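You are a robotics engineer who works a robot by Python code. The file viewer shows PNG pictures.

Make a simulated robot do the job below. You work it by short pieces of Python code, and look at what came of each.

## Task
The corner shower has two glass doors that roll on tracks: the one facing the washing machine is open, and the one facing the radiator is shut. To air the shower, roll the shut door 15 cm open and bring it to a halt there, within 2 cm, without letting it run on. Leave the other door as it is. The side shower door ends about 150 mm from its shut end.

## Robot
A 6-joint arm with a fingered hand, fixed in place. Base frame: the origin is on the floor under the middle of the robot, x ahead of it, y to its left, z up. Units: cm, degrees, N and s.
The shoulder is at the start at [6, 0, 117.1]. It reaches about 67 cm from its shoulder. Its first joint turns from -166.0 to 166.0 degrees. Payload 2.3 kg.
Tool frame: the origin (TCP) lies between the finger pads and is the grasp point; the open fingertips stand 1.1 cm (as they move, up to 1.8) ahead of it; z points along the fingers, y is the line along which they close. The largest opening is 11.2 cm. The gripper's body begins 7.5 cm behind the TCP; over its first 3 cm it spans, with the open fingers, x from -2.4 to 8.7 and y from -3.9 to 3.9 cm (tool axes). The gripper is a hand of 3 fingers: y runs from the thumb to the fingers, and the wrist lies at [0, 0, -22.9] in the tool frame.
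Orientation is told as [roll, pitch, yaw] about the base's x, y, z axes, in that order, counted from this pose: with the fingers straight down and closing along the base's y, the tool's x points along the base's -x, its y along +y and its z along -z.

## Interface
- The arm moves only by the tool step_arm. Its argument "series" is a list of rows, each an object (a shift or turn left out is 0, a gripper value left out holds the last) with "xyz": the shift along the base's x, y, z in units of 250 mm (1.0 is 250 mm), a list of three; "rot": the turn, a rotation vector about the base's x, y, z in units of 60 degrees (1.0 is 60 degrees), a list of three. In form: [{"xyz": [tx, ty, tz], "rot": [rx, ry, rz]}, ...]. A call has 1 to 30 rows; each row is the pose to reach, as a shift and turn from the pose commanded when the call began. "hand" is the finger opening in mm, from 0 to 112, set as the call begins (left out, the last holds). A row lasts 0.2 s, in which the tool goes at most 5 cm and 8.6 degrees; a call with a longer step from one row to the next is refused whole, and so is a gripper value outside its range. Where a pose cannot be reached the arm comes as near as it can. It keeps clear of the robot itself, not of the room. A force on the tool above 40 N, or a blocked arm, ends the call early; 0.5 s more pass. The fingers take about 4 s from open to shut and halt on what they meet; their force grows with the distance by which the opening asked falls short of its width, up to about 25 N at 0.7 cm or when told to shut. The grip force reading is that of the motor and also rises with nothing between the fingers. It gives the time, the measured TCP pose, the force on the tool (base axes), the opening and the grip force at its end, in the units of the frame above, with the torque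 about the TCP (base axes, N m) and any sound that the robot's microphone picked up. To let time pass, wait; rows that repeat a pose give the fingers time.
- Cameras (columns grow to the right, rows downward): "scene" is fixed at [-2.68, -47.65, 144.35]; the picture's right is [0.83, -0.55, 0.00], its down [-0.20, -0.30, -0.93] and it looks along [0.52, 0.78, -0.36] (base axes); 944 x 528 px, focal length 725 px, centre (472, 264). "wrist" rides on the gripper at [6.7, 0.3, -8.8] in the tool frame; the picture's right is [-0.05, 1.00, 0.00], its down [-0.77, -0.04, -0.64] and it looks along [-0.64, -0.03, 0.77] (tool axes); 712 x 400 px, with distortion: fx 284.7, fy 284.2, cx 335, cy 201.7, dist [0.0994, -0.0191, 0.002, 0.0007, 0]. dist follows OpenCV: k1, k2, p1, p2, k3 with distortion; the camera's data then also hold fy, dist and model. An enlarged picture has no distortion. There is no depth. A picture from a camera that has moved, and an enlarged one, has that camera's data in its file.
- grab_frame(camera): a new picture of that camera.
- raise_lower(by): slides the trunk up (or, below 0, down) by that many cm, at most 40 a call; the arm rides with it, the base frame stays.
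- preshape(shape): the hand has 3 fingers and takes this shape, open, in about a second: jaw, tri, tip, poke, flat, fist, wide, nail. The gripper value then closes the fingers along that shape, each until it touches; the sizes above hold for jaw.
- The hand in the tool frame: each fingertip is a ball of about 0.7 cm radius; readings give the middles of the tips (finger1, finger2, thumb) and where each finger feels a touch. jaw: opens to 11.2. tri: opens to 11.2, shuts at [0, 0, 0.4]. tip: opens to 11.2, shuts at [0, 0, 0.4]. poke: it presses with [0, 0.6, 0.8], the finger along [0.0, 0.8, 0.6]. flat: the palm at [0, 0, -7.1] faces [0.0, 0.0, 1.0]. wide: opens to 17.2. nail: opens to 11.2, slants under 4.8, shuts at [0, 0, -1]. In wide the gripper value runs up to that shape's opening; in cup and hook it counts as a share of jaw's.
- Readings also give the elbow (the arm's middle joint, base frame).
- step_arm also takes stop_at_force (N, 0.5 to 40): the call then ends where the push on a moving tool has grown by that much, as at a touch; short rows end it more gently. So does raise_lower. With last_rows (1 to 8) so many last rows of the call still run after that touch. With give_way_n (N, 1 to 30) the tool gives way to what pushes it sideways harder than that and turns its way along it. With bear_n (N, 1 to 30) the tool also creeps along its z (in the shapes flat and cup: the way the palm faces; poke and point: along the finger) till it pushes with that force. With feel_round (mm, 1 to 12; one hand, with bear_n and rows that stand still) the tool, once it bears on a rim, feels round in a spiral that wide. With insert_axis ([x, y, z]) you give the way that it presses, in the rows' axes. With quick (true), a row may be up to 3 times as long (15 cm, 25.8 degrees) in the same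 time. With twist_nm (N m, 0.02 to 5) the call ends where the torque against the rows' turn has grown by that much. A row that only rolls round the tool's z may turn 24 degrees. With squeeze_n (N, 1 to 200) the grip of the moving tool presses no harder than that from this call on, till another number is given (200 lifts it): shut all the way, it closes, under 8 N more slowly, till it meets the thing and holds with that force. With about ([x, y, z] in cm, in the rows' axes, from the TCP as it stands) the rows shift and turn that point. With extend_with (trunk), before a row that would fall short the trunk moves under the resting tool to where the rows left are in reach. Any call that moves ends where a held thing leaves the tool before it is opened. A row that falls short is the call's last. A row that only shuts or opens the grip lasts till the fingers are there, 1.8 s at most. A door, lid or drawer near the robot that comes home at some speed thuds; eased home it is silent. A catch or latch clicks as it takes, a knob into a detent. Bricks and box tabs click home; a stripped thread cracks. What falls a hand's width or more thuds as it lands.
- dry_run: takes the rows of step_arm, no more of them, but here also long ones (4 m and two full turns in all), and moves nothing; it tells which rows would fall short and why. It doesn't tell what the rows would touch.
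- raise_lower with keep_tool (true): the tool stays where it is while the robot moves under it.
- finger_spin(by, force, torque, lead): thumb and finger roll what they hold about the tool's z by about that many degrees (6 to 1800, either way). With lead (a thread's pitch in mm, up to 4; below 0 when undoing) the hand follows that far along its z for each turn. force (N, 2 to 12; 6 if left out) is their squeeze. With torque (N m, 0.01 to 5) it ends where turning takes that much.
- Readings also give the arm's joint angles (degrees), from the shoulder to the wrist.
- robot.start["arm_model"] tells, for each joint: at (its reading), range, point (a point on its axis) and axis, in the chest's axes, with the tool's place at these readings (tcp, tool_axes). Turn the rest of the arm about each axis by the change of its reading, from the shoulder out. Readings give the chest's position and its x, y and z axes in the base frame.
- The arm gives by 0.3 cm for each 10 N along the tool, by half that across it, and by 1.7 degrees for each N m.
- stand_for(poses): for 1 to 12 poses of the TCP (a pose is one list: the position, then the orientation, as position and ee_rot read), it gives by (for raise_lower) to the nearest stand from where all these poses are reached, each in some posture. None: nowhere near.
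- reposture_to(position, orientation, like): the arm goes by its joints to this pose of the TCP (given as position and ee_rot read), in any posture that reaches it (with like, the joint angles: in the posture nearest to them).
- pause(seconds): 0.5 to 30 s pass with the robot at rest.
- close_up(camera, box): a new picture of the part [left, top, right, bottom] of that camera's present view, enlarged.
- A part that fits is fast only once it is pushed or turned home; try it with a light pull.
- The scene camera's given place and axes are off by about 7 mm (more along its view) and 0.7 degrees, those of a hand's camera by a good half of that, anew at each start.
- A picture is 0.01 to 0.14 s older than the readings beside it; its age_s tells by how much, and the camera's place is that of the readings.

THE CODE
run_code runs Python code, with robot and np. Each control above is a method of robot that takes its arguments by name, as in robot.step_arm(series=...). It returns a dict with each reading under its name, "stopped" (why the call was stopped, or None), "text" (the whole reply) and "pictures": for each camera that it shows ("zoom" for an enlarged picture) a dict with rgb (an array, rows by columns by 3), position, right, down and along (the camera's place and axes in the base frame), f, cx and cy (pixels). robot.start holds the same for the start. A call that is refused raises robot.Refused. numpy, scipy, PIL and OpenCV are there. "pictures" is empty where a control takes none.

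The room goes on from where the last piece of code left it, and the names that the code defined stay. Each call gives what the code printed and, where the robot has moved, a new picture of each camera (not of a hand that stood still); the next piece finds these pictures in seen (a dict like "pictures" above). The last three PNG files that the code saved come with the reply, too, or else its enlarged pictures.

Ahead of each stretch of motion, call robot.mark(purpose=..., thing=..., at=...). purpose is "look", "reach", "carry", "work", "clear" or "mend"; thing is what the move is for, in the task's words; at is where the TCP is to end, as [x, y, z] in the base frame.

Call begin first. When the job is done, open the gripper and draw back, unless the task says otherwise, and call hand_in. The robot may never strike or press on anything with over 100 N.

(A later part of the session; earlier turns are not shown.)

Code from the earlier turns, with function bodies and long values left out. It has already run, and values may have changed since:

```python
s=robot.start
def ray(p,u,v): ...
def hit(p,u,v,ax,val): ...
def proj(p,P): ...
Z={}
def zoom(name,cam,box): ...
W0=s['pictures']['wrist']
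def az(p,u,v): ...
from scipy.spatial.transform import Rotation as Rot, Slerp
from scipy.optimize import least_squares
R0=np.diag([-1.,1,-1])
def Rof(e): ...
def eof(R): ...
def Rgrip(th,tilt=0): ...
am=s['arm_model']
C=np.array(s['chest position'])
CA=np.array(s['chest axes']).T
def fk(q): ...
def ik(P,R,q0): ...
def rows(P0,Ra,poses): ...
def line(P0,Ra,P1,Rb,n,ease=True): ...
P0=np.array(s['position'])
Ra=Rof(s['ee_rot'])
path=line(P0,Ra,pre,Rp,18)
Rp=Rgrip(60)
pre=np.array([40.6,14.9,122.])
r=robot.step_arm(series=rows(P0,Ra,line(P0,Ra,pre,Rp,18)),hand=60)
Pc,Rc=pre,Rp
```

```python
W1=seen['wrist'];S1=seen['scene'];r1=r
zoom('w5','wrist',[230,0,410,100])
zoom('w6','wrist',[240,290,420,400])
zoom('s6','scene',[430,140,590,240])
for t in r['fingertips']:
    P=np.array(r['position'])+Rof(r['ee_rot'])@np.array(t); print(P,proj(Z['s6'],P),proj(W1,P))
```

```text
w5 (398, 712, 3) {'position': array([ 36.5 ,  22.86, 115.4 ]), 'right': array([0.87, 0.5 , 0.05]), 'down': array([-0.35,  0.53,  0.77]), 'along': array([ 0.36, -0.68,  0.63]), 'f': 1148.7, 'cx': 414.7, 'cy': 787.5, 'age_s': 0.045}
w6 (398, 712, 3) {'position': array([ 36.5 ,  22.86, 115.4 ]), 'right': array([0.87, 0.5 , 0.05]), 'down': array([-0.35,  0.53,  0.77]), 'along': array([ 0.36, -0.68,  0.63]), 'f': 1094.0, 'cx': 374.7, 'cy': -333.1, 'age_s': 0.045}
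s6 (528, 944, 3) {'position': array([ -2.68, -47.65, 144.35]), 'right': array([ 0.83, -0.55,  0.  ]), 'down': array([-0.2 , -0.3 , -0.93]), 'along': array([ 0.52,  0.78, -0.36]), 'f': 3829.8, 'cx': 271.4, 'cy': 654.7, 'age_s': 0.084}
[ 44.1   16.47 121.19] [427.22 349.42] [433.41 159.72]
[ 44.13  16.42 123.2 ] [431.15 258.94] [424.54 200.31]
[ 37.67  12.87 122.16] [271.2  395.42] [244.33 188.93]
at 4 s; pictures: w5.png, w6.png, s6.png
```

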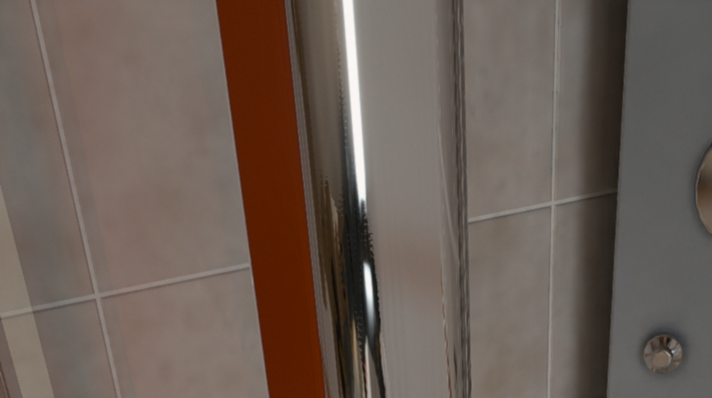

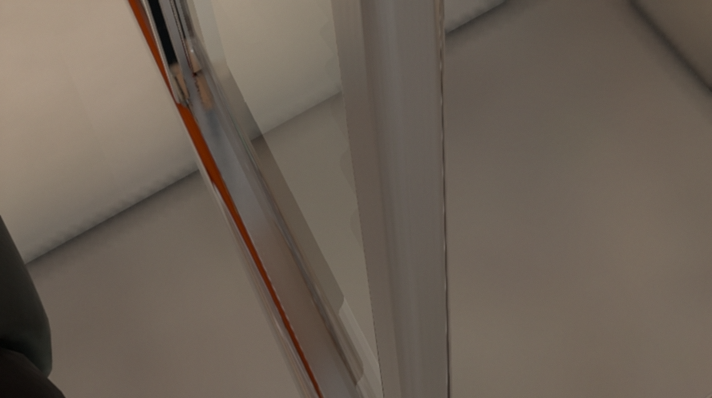

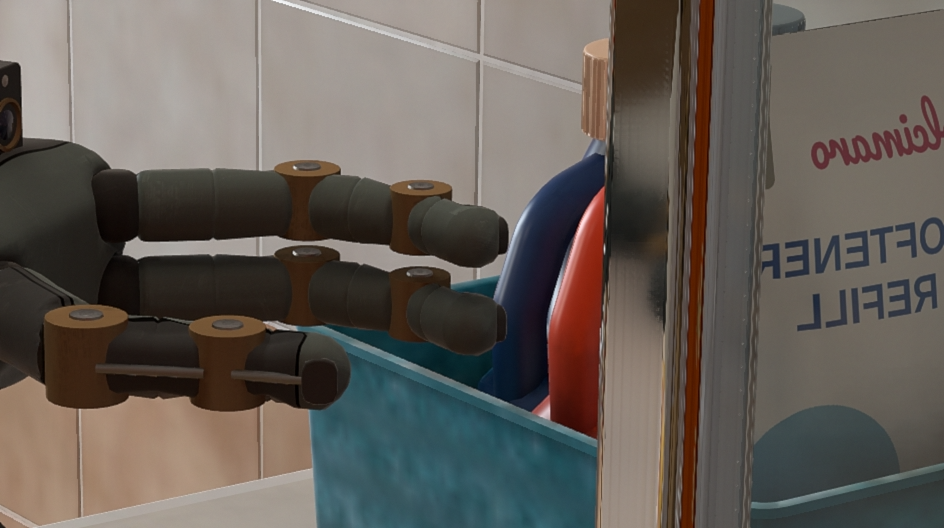

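```python
for n,pts in {'w5':[(217,5),(268,395),(463,5),(471,395),(286,5),(325,395),(452,5),(436,5),(355,5)],'w6':[(332,5),(384,395),(444,5),(451,395)],'s6':[(610,5),(596,520),(773,5),(750,520)],'w3':[(268,5),(168,395),(448,5),(386,395)]}.items():
    for q in pts: print(n,q,np.round(az(Z[n],*q),2))
print('scene corr',az(Z['s6'],431,259)[0]-az(Z['s6'],470,236)[0],az(Z['s6'],271,395)[0]-az(Z['s6'],312,371)[0])
def A(n,pts): return np.mean([az(Z[n],*q)[0] for q in pts])
obs=[(W0['position'],A('w3',[(268,5),(168,395)]),A('w3',[(448,5),(386,395)])),
     (W1['position'],A('w5',[(217,5),(268,395)]),A('w5',[(463,5),(471,395)])),
     (S1['position'],A('s6',[(773,5),(750,520)])+.58,A('s6',[(610,5),(596,520)])+.58)]
def sil(x,o,rr=.3):
    cs=np.array([[x[0]+a*(x[2]/2-rr),x[1]+b*(x[3]/2-rr)] for a in(-1,1) for b in(-1,1)])-o[:2]
    a=np.degrees(np.arctan2(cs[:,1],cs[:,0]));d=np.degrees(rr/np.linalg.norm(cs,axis=1));return (a-d).min(),(a+d).max()
def f(x):
    e=[]
    for o,a,b in obs:
        lo,hi=sil(x,o);e+=[(lo+hi-a-b)/2,5*((hi-lo)-(b-a))]
    return e
o=least_squares(f,[44,9,2,2.5]);print(o.x,o.fun);ST=o.x
```

```text
w5 (217, 5) [-68.52   4.74]
w5 (268, 395) [-68.48  20.05]
w5 (463, 5) [-58.41   5.25]
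w5 (471, 395) [-58.31  20.65]
w5 (286, 5) [-65.71   4.9 ]
w5 (325, 395) [-65.65  20.28]
w5 (452, 5) [-58.86   5.23]
w5 (436, 5) [-59.52   5.2 ]
w5 (355, 5) [-62.87   5.04]
w6 (332, 5) [-67.97  56.28]
w6 (384, 395) [-67.34  72.94]
w6 (444, 5) [-57.84  56.64]
w6 (451, 395) [-57.35  73.09]
s6 (610, 5) [ 51.23 -11.17]
s6 (596, 520) [ 51.2  -18.75]
s6 (773, 5) [ 48.81 -11.12]
s6 (750, 520) [ 48.79 -18.67]
w3 (268, 5) [-20.74 -33.94]
w3 (168, 395) [-20.84 -22.99]
w3 (448, 5) [-14.15 -34.73]
w3 (386, 395) [-14.23 -23.61]
scene corr 0.5925708219597965 0.6382855722187628
[43.41  8.94  1.82  2.97] [-0.18  0.01  0.08  0.02  0.24 -0.11]
at 4 s; pictures: none, as the robot has not moved
```

```python
Rg=Rgrip(68);G=np.array([43.5,8.75,122.])-0.45*Rg[:,2]
path=line(Pc,Rc,G,Rg,8)
q=r['joint angles']
for P,R in path:
    q,e=ik(P,R,q);print(q,round(e,2))
d=robot.dry_run(series=rows(Pc,Rc,path+[(G+[0,-k,0],Rg) for k in (5,10,15)]));print(d['text'])
if 'every row is in reach' in d['text']:
    robot.mark(purpose='reach',thing='the shut shower door',at=list(G))
    r=robot.step_arm(series=rows(Pc,Rc,path),hand=42,stop_at_force=6)
    print(r['text']);Pc,Rc=G,Rg
```

```text
[ -55.49   57.47    0.     54.34 -142.79  151.55  -39.11] 0.0
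[ -54.36   57.35    0.     54.57 -142.42  151.07  -38.61] 0.0
[ -52.98   57.29    0.     54.7  -142.02  150.51  -38.11] 0.0
[ -51.49   57.3     0.     54.67 -141.66  149.92  -37.68] 0.0
[ -49.97   57.41    0.     54.45 -141.36  149.36  -37.38] 0.0
[ -48.57   57.59    0.     54.08 -141.14  148.86  -37.21] 0.0
[ -47.39   57.81    0.     53.64 -141.    148.45  -37.15] 0.0
[ -46.55   58.      0.     53.26 -140.92  148.18  -37.16] 0.0
every row is in reach
fingertips at the last pose, as now bent (base frame): [[47.1, -5.0, 121.1], [47.1, -5.0, 123.1], [40.2, -7.6, 122.1]]
time_s: 7.6
position: [43.42, 9.13, 122.11]
ee_rot: [-164.8, -89.9, 96.7]
wrist_force: [-0.2, 0.5, -0.3]
moment: [0.0, 0.04, -0.01]
grip_width: 4.22
grip_force: 0.1
shape: jaw
fingertips: [[0.96, 2.84, 0.39], [-1.0, 2.84, 0.44], [-0.04, -2.84, 0.45]]
joint angles: [-46.1, 57.6, 0.0, 53.3, -140.6, 147.5, -37.1]
elbow: [20.72, 14.83, 126.85]
joints allow a turn about the tool's z of: [210.0, -130.0]
trunk travel left (down, up): [-52.6, 6.4]
chest position: [-0.08, 0.28, 117.18]
chest axes: [[1.0, 0.0, 0.0003], [0.0, 1.0, -0.002], [-0.0003, 0.002, 1.0]]
at 8 s; pictures: scene, wrist
```

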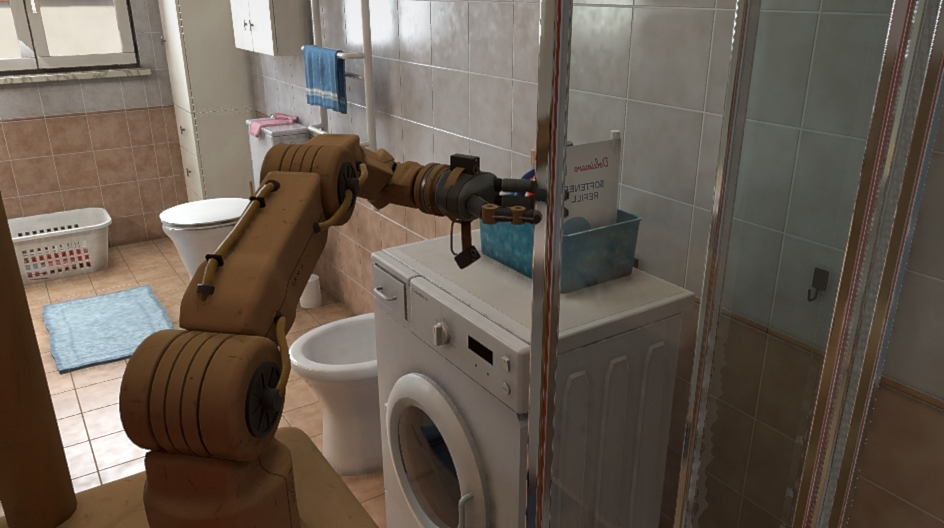

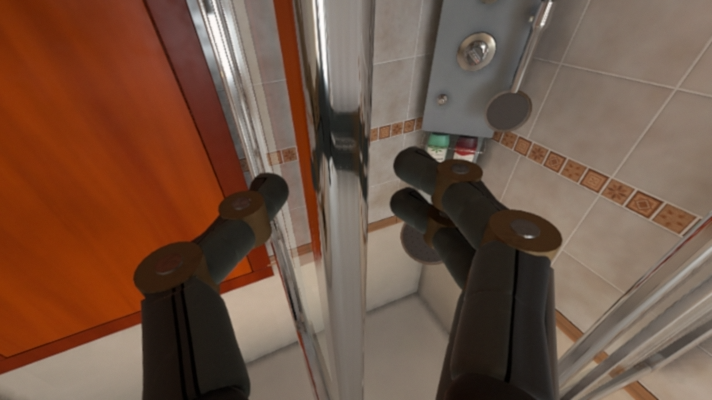

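```python
W2=seen['wrist'];S2=seen['scene']
robot.mark(purpose='reach',thing='the shut shower door',at=list(G))
r=robot.step_arm(series=[{'xyz':[0,0,0]}],hand=0,squeeze_n=15)
print(r['text'])
zoom('s7','scene',[430,140,590,240]);zoom('w7','wrist',[220,110,460,260]);
```

```text
time_s: 9.6
position: [43.4, 9.08, 122.1]
ee_rot: [94.1, -89.9, -162.3]
wrist_force: [-0.2, -0.8, 0.5]
mean force: [-0.21, -0.23, 0.07]
moment: [0.01, -0.01, -0.09]
grip_width: 2.22
grip_force: 15.1
shape: jaw
fingertips: [[0.95, 1.51, 0.34], [-0.96, 1.52, 0.37], [0.0, -1.82, 0.3]]
touch: [[1.01, 1.11, 0.17], [-0.97, 1.1, 0.16], [-0.01, -1.31, 0.38]]
joint angles: [-46.1, 57.7, 0.0, 53.1, -140.7, 147.7, -37.2]
elbow: [20.58, 14.81, 127.01]
joints allow a turn about the tool's z of: [210.0, -130.0]
trunk travel left (down, up): [-52.6, 6.4]
chest position: [-0.08, 0.25, 117.18]
chest axes: [[1.0, -0.0001, 0.0004], [0.0001, 1.0, -0.0018], [-0.0004, 0.0018, 1.0]]
s7 (528, 944, 3) {'position': array([ -2.68, -47.65, 144.35]), 'right': array([ 0.83, -0.55,  0.  ]), 'down': array([-0.2 , -0.3 , -0.93]), 'along': array([ 0.52,  0.78, -0.36]), 'f': 3829.8, 'cx': 271.4, 'cy': 654.7, 'age_s': 0.07}
w7 (398, 712, 3) {'position': array([ 40.28,  17.24, 115.43]), 'right': array([0.93, 0.37, 0.05]), 'down': array([-0.27,  0.58,  0.77]), 'along': array([ 0.26, -0.73,  0.64]), 'f': 758.7, 'cx': 343.4, 'cy': 242.8, 'age_s': 0.031}
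at 10 s; pictures: scene, wrist, s7.png, w7.png
```

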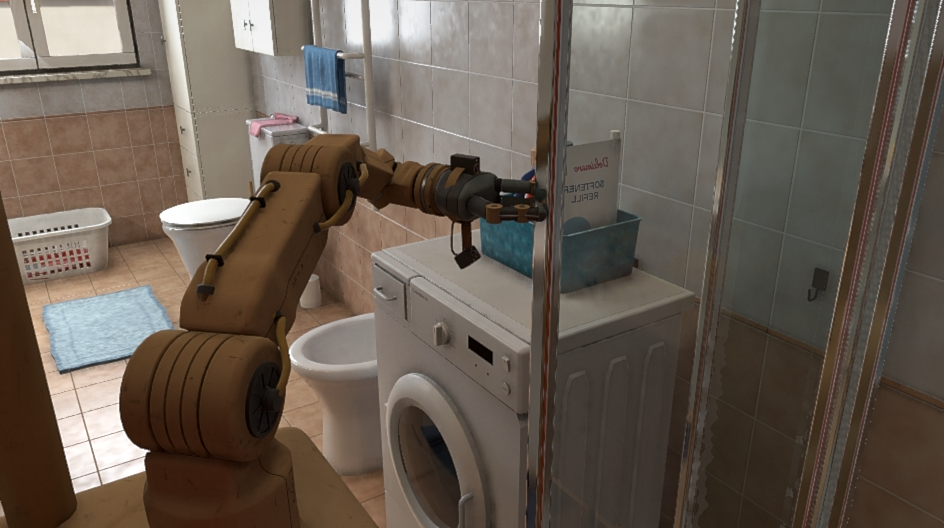

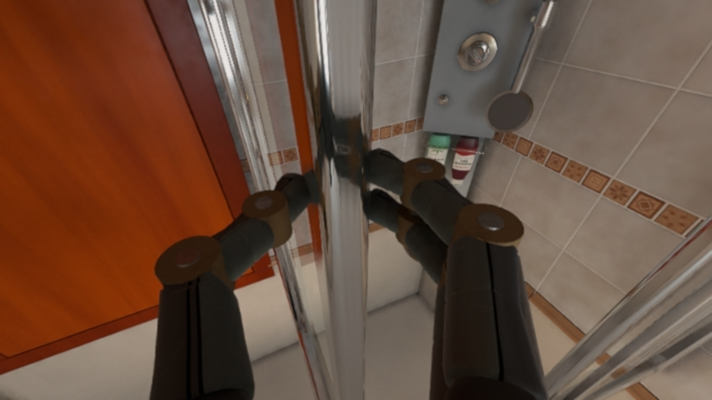

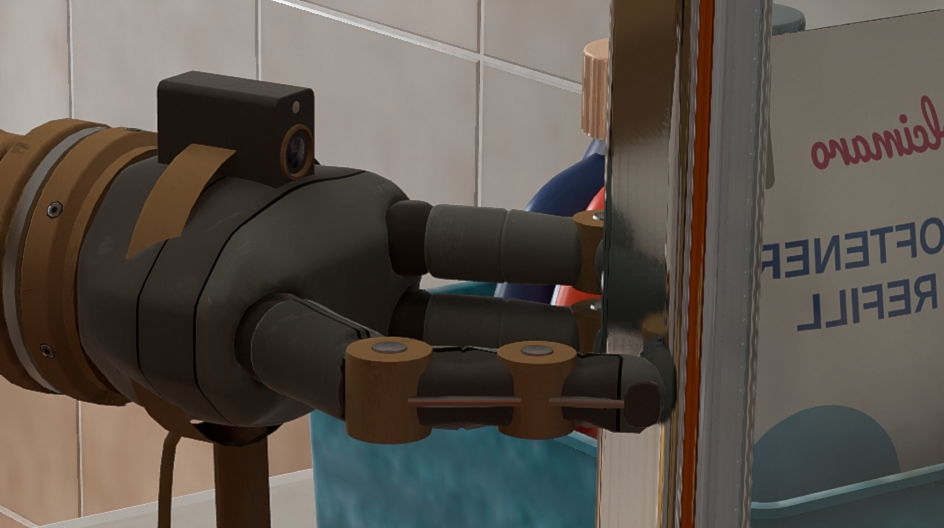

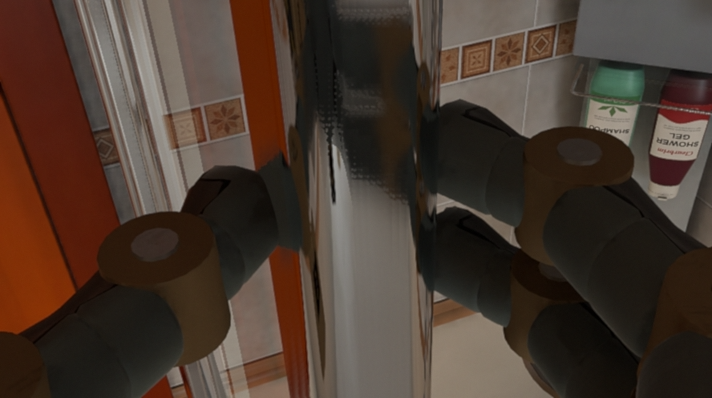

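```python
W3=seen['wrist'];rg=r
E=G+[0,-15,0]
robot.mark(purpose='work',thing='the shut shower door',at=list(E))
r=robot.step_arm(series=rows(Pc,Rc,line(Pc,Rc,E,Rg,24)),stop_at_force=25)
print(r['text'],r['stopped'])
zoom('s8','scene',[520,150,740,280]);zoom('w8','wrist',[220,110,460,260]);
```

```text
time_s: 16.2
position: [43.39, -5.76, 122.08]
ee_rot: [-161.0, -90.1, 92.7]
wrist_force: [-0.2, 4.2, -0.1]
moment: [0.03, -0.01, -0.2]
grip_width: 2.07
grip_force: 15.3
shape: jaw
fingertips: [[0.95, 1.51, 0.34], [-0.96, 1.52, 0.37], [0.02, -1.74, 0.27]]
touch: [[1.0, 1.17, 0.25], [-1.03, 1.09, 0.32], [0.0, -1.27, 0.44]]
joint angles: [-27.7, 34.0, 0.0, 99.2, -124.3, 115.8, 4.9]
elbow: [19.56, 7.21, 134.5]
joints allow a turn about the tool's z of: [160.0, -170.0]
trunk travel left (down, up): [-52.6, 6.4]
chest position: [-0.08, 0.35, 117.18]
chest axes: [[1.0, 0.0, 0.0004], [0.0, 1.0, -0.0027], [-0.0004, 0.0027, 1.0]] None
s8 (528, 944, 3) {'position': array([ -2.68, -47.65, 144.35]), 'right': array([ 0.83, -0.55,  0.  ]), 'down': array([-0.2 , -0.3 , -0.93]), 'along': array([ 0.52,  0.78, -0.36]), 'f': 2946.0, 'cx': -169.7, 'cy': 463.0, 'age_s': 0.053}
w8 (398, 712, 3) {'position': array([ 40.36,   2.51, 115.37]), 'right': array([0.93, 0.37, 0.05]), 'down': array([-0.27,  0.58,  0.77]), 'along': array([ 0.26, -0.73,  0.64]), 'f': 758.7, 'cx': 343.4, 'cy': 242.8, 'age_s': 0.047}
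at 16 s; pictures: scene, wrist, s8.png, w8.png
```

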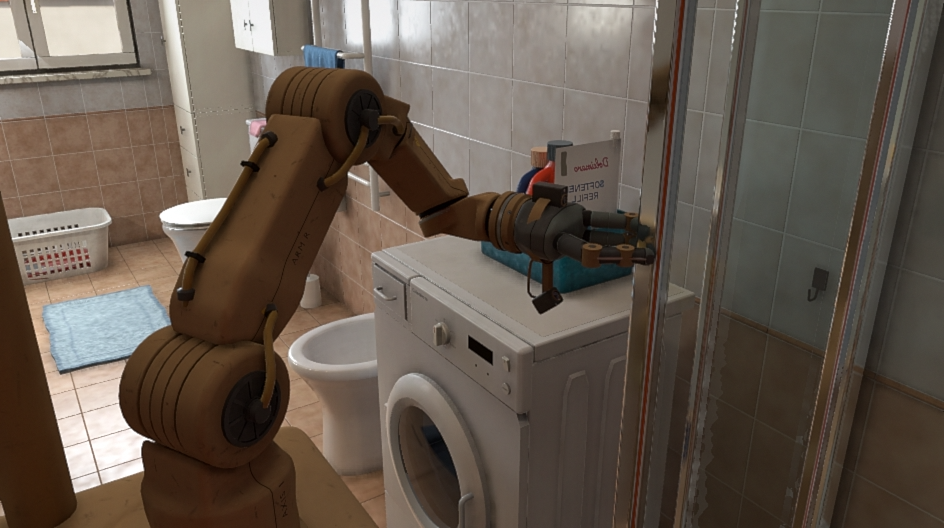

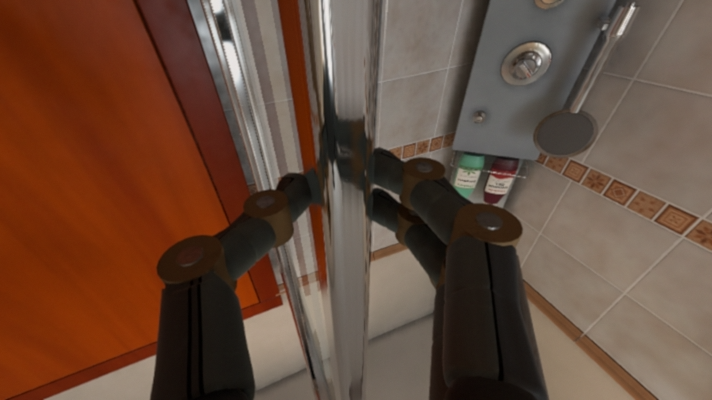

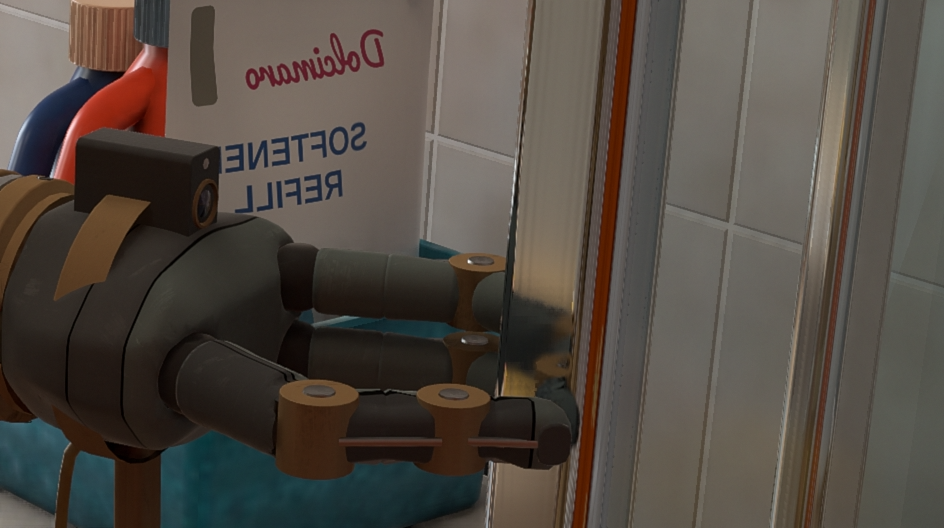

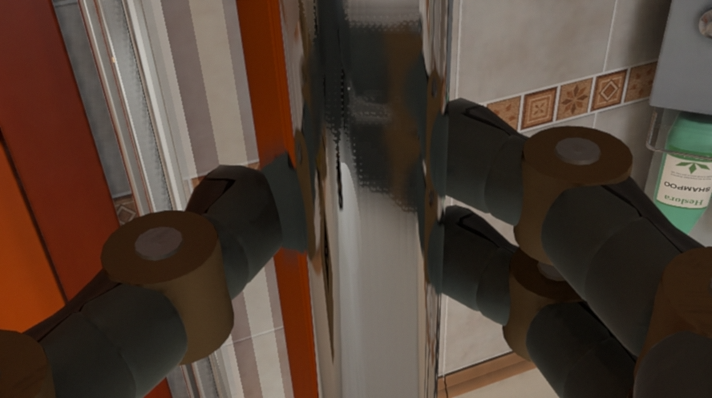

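```python
Pc=E
def ydoor(a):
    return least_squares(lambda y:[np.mean(sil([43.5,y[0],ST[2],ST[3]],S1['position']))-a-.6],[0]).x[0]
y0=ydoor(A('s6',[(773,5),(750,520),(610,5),(596,520)]))
y1=ydoor(A('s8',[(527,5),(485,522),(684,5),(629,522)]))
print(y0,y1,y0-y1)
```

```text
8.604347186815934 -6.014673462646318 14.619020649462252
at 16 s; pictures: none, as the robot has not moved
```

```python
F=np.array([31.,7.,122.]);M=E-11*Rg[:,2]
path=[]
for i in range(1,14):
    u=i/13;u=.5*u+.5*(3*u*u-2*u**3)
    path.append(((1-u)**2*E+2*u*(1-u)*M+u*u*F,Rgrip(68-10*u)))
d=robot.dry_run(series=rows(Pc,Rc,path));print(d['text'])
robot.mark(purpose='clear',thing='the shower door',at=list(F))
r=robot.step_arm(series=[{'xyz':[0,0,0]}],hand=45);print(r['text'])
if 'every row is in reach' in d['text'] and r['grip_width']>3.8:
    r=robot.step_arm(series=rows(Pc,Rc,path),hand=112);print(r['text']);Pc,Rc=path[-1]
zoom('s9','scene',[520,150,740,280]);zoom('s10','scene',[640,130,944,300]);
```

```text
every row is in reach
fingertips at the last pose, as now bent (base frame): [[32.6, 7.4, 121.1], [32.6, 7.4, 123.1], [29.8, 5.8, 122.1]]
time_s: 18.4
position: [43.38, -5.74, 122.08]
ee_rot: [-157.5, -89.9, 88.9]
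wrist_force: [0.1, -0.3, -0.1]
mean force: [-0.04, 0.39, 0.11]
moment: [0.0, 0.01, -0.02]
grip_width: 4.38
grip_force: 0.0
shape: jaw
fingertips: [[0.97, 2.89, 0.45], [-1.04, 2.95, 0.45], [0.01, -2.97, 0.35]]
joint angles: [-27.9, 34.5, 0.0, 98.5, -124.5, 116.5, 4.2]
elbow: [19.67, 7.27, 134.16]
joints allow a turn about the tool's z of: [160.0, -170.0]
trunk travel left (down, up): [-52.6, 6.4]
chest position: [-0.11, 0.15, 116.97]
chest axes: [[1.0, 0.0, 0.0003], [0.0, 1.0, -0.0016], [-0.0003, 0.0016, 1.0]]
time_s: 21.9
position: [31.13, 7.09, 122.23]
ee_rot: [-169.8, -89.6, 111.7]
wrist_force: [-0.1, -0.3, 0.2]
moment: [0.01, -0.01, -0.01]
grip_width: 11.05
grip_force: 0.1
shape: jaw
fingertips: [[0.99, 6.36, 0.39], [-0.97, 6.21, 0.4], [0.02, -6.37, 0.27]]
joint angles: [-63.2, 27.3, 0.0, 111.5, -121.4, 142.6, -2.8]
elbow: [11.84, 11.88, 136.14]
joints allow a turn about the tool's z of: [170.0, -170.0]
trunk travel left (down, up): [-52.6, 6.4]
chest position: [-0.16, 0.2, 116.97]
chest axes: [[1.0, 0.0, 0.0008], [0.0, 1.0, -0.0019], [-0.0008, 0.0019, 1.0]]
s9 (528, 944, 3) {'position': array([ -2.68, -47.65, 144.35]), 'right': array([ 0.83, -0.55,  0.  ]), 'down': array([-0.2 , -0.3 , -0.93]), 'along': array([ 0.52,  0.78, -0.36]), 'f': 2946.0, 'cx': -169.7, 'cy': 463.0, 'age_s': 0.058}
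s10 (528, 944, 3) {'position': array([ -2.68, -47.65, 144.35]), 'right': array([ 0.83, -0.55,  0.  ]), 'down': array([-0.2 , -0.3 , -0.93]), 'along': array([ 0.52,  0.78, -0.36]), 'f': 2252.4, 'cx': -521.7, 'cy': 416.2, 'age_s': 0.058}
at 22 s; pictures: scene, wrist, s9.png, s10.png
```

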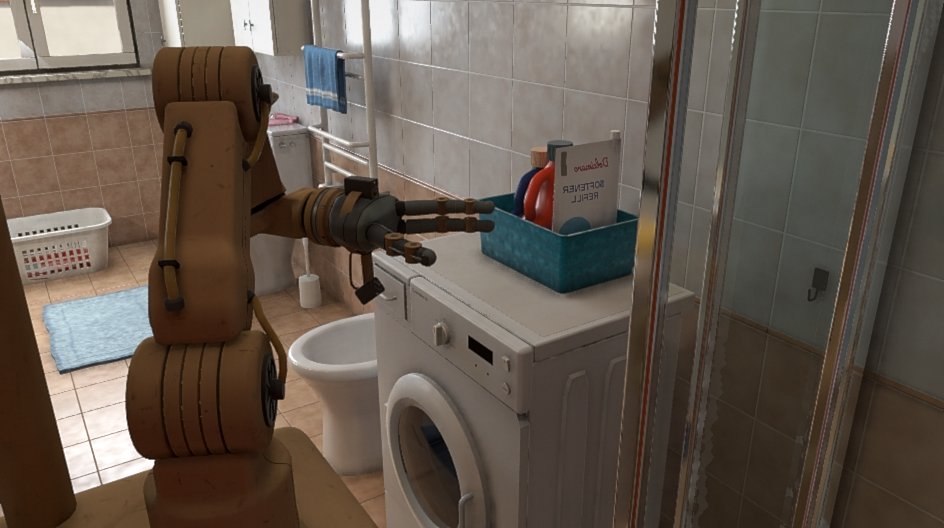

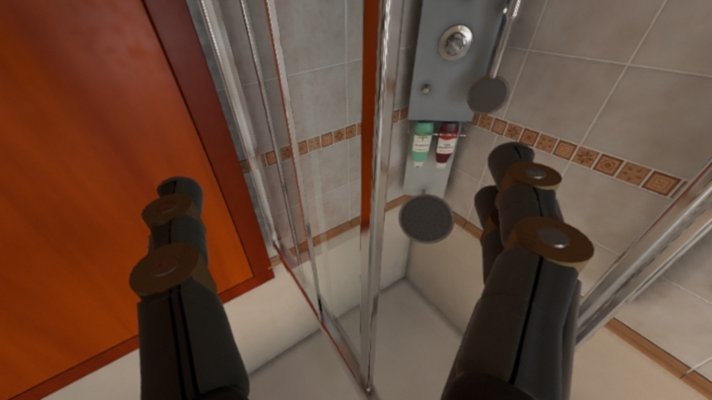

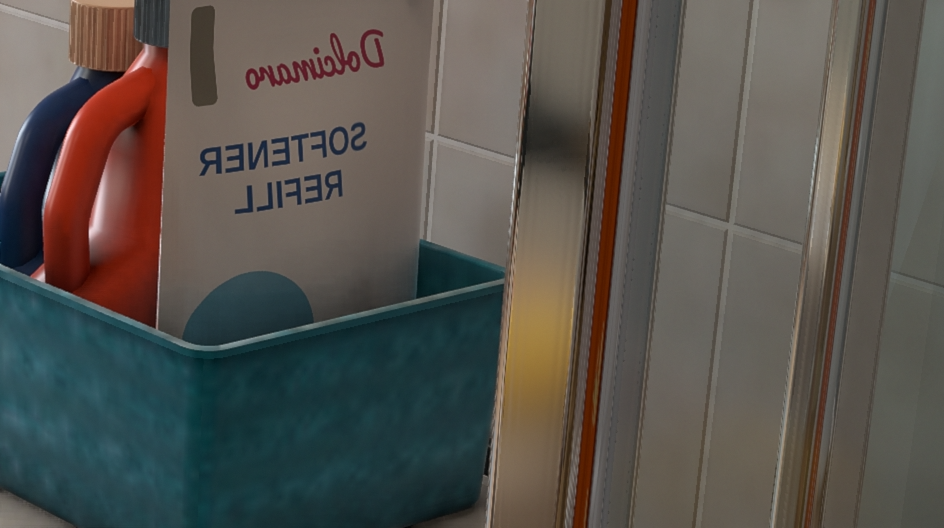

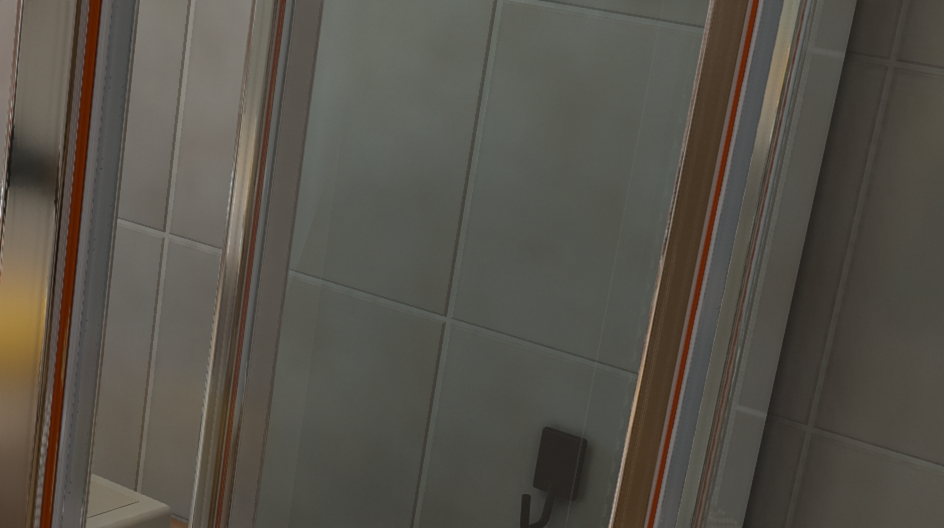

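Request:
hand_in()

```text
Handed in.
```

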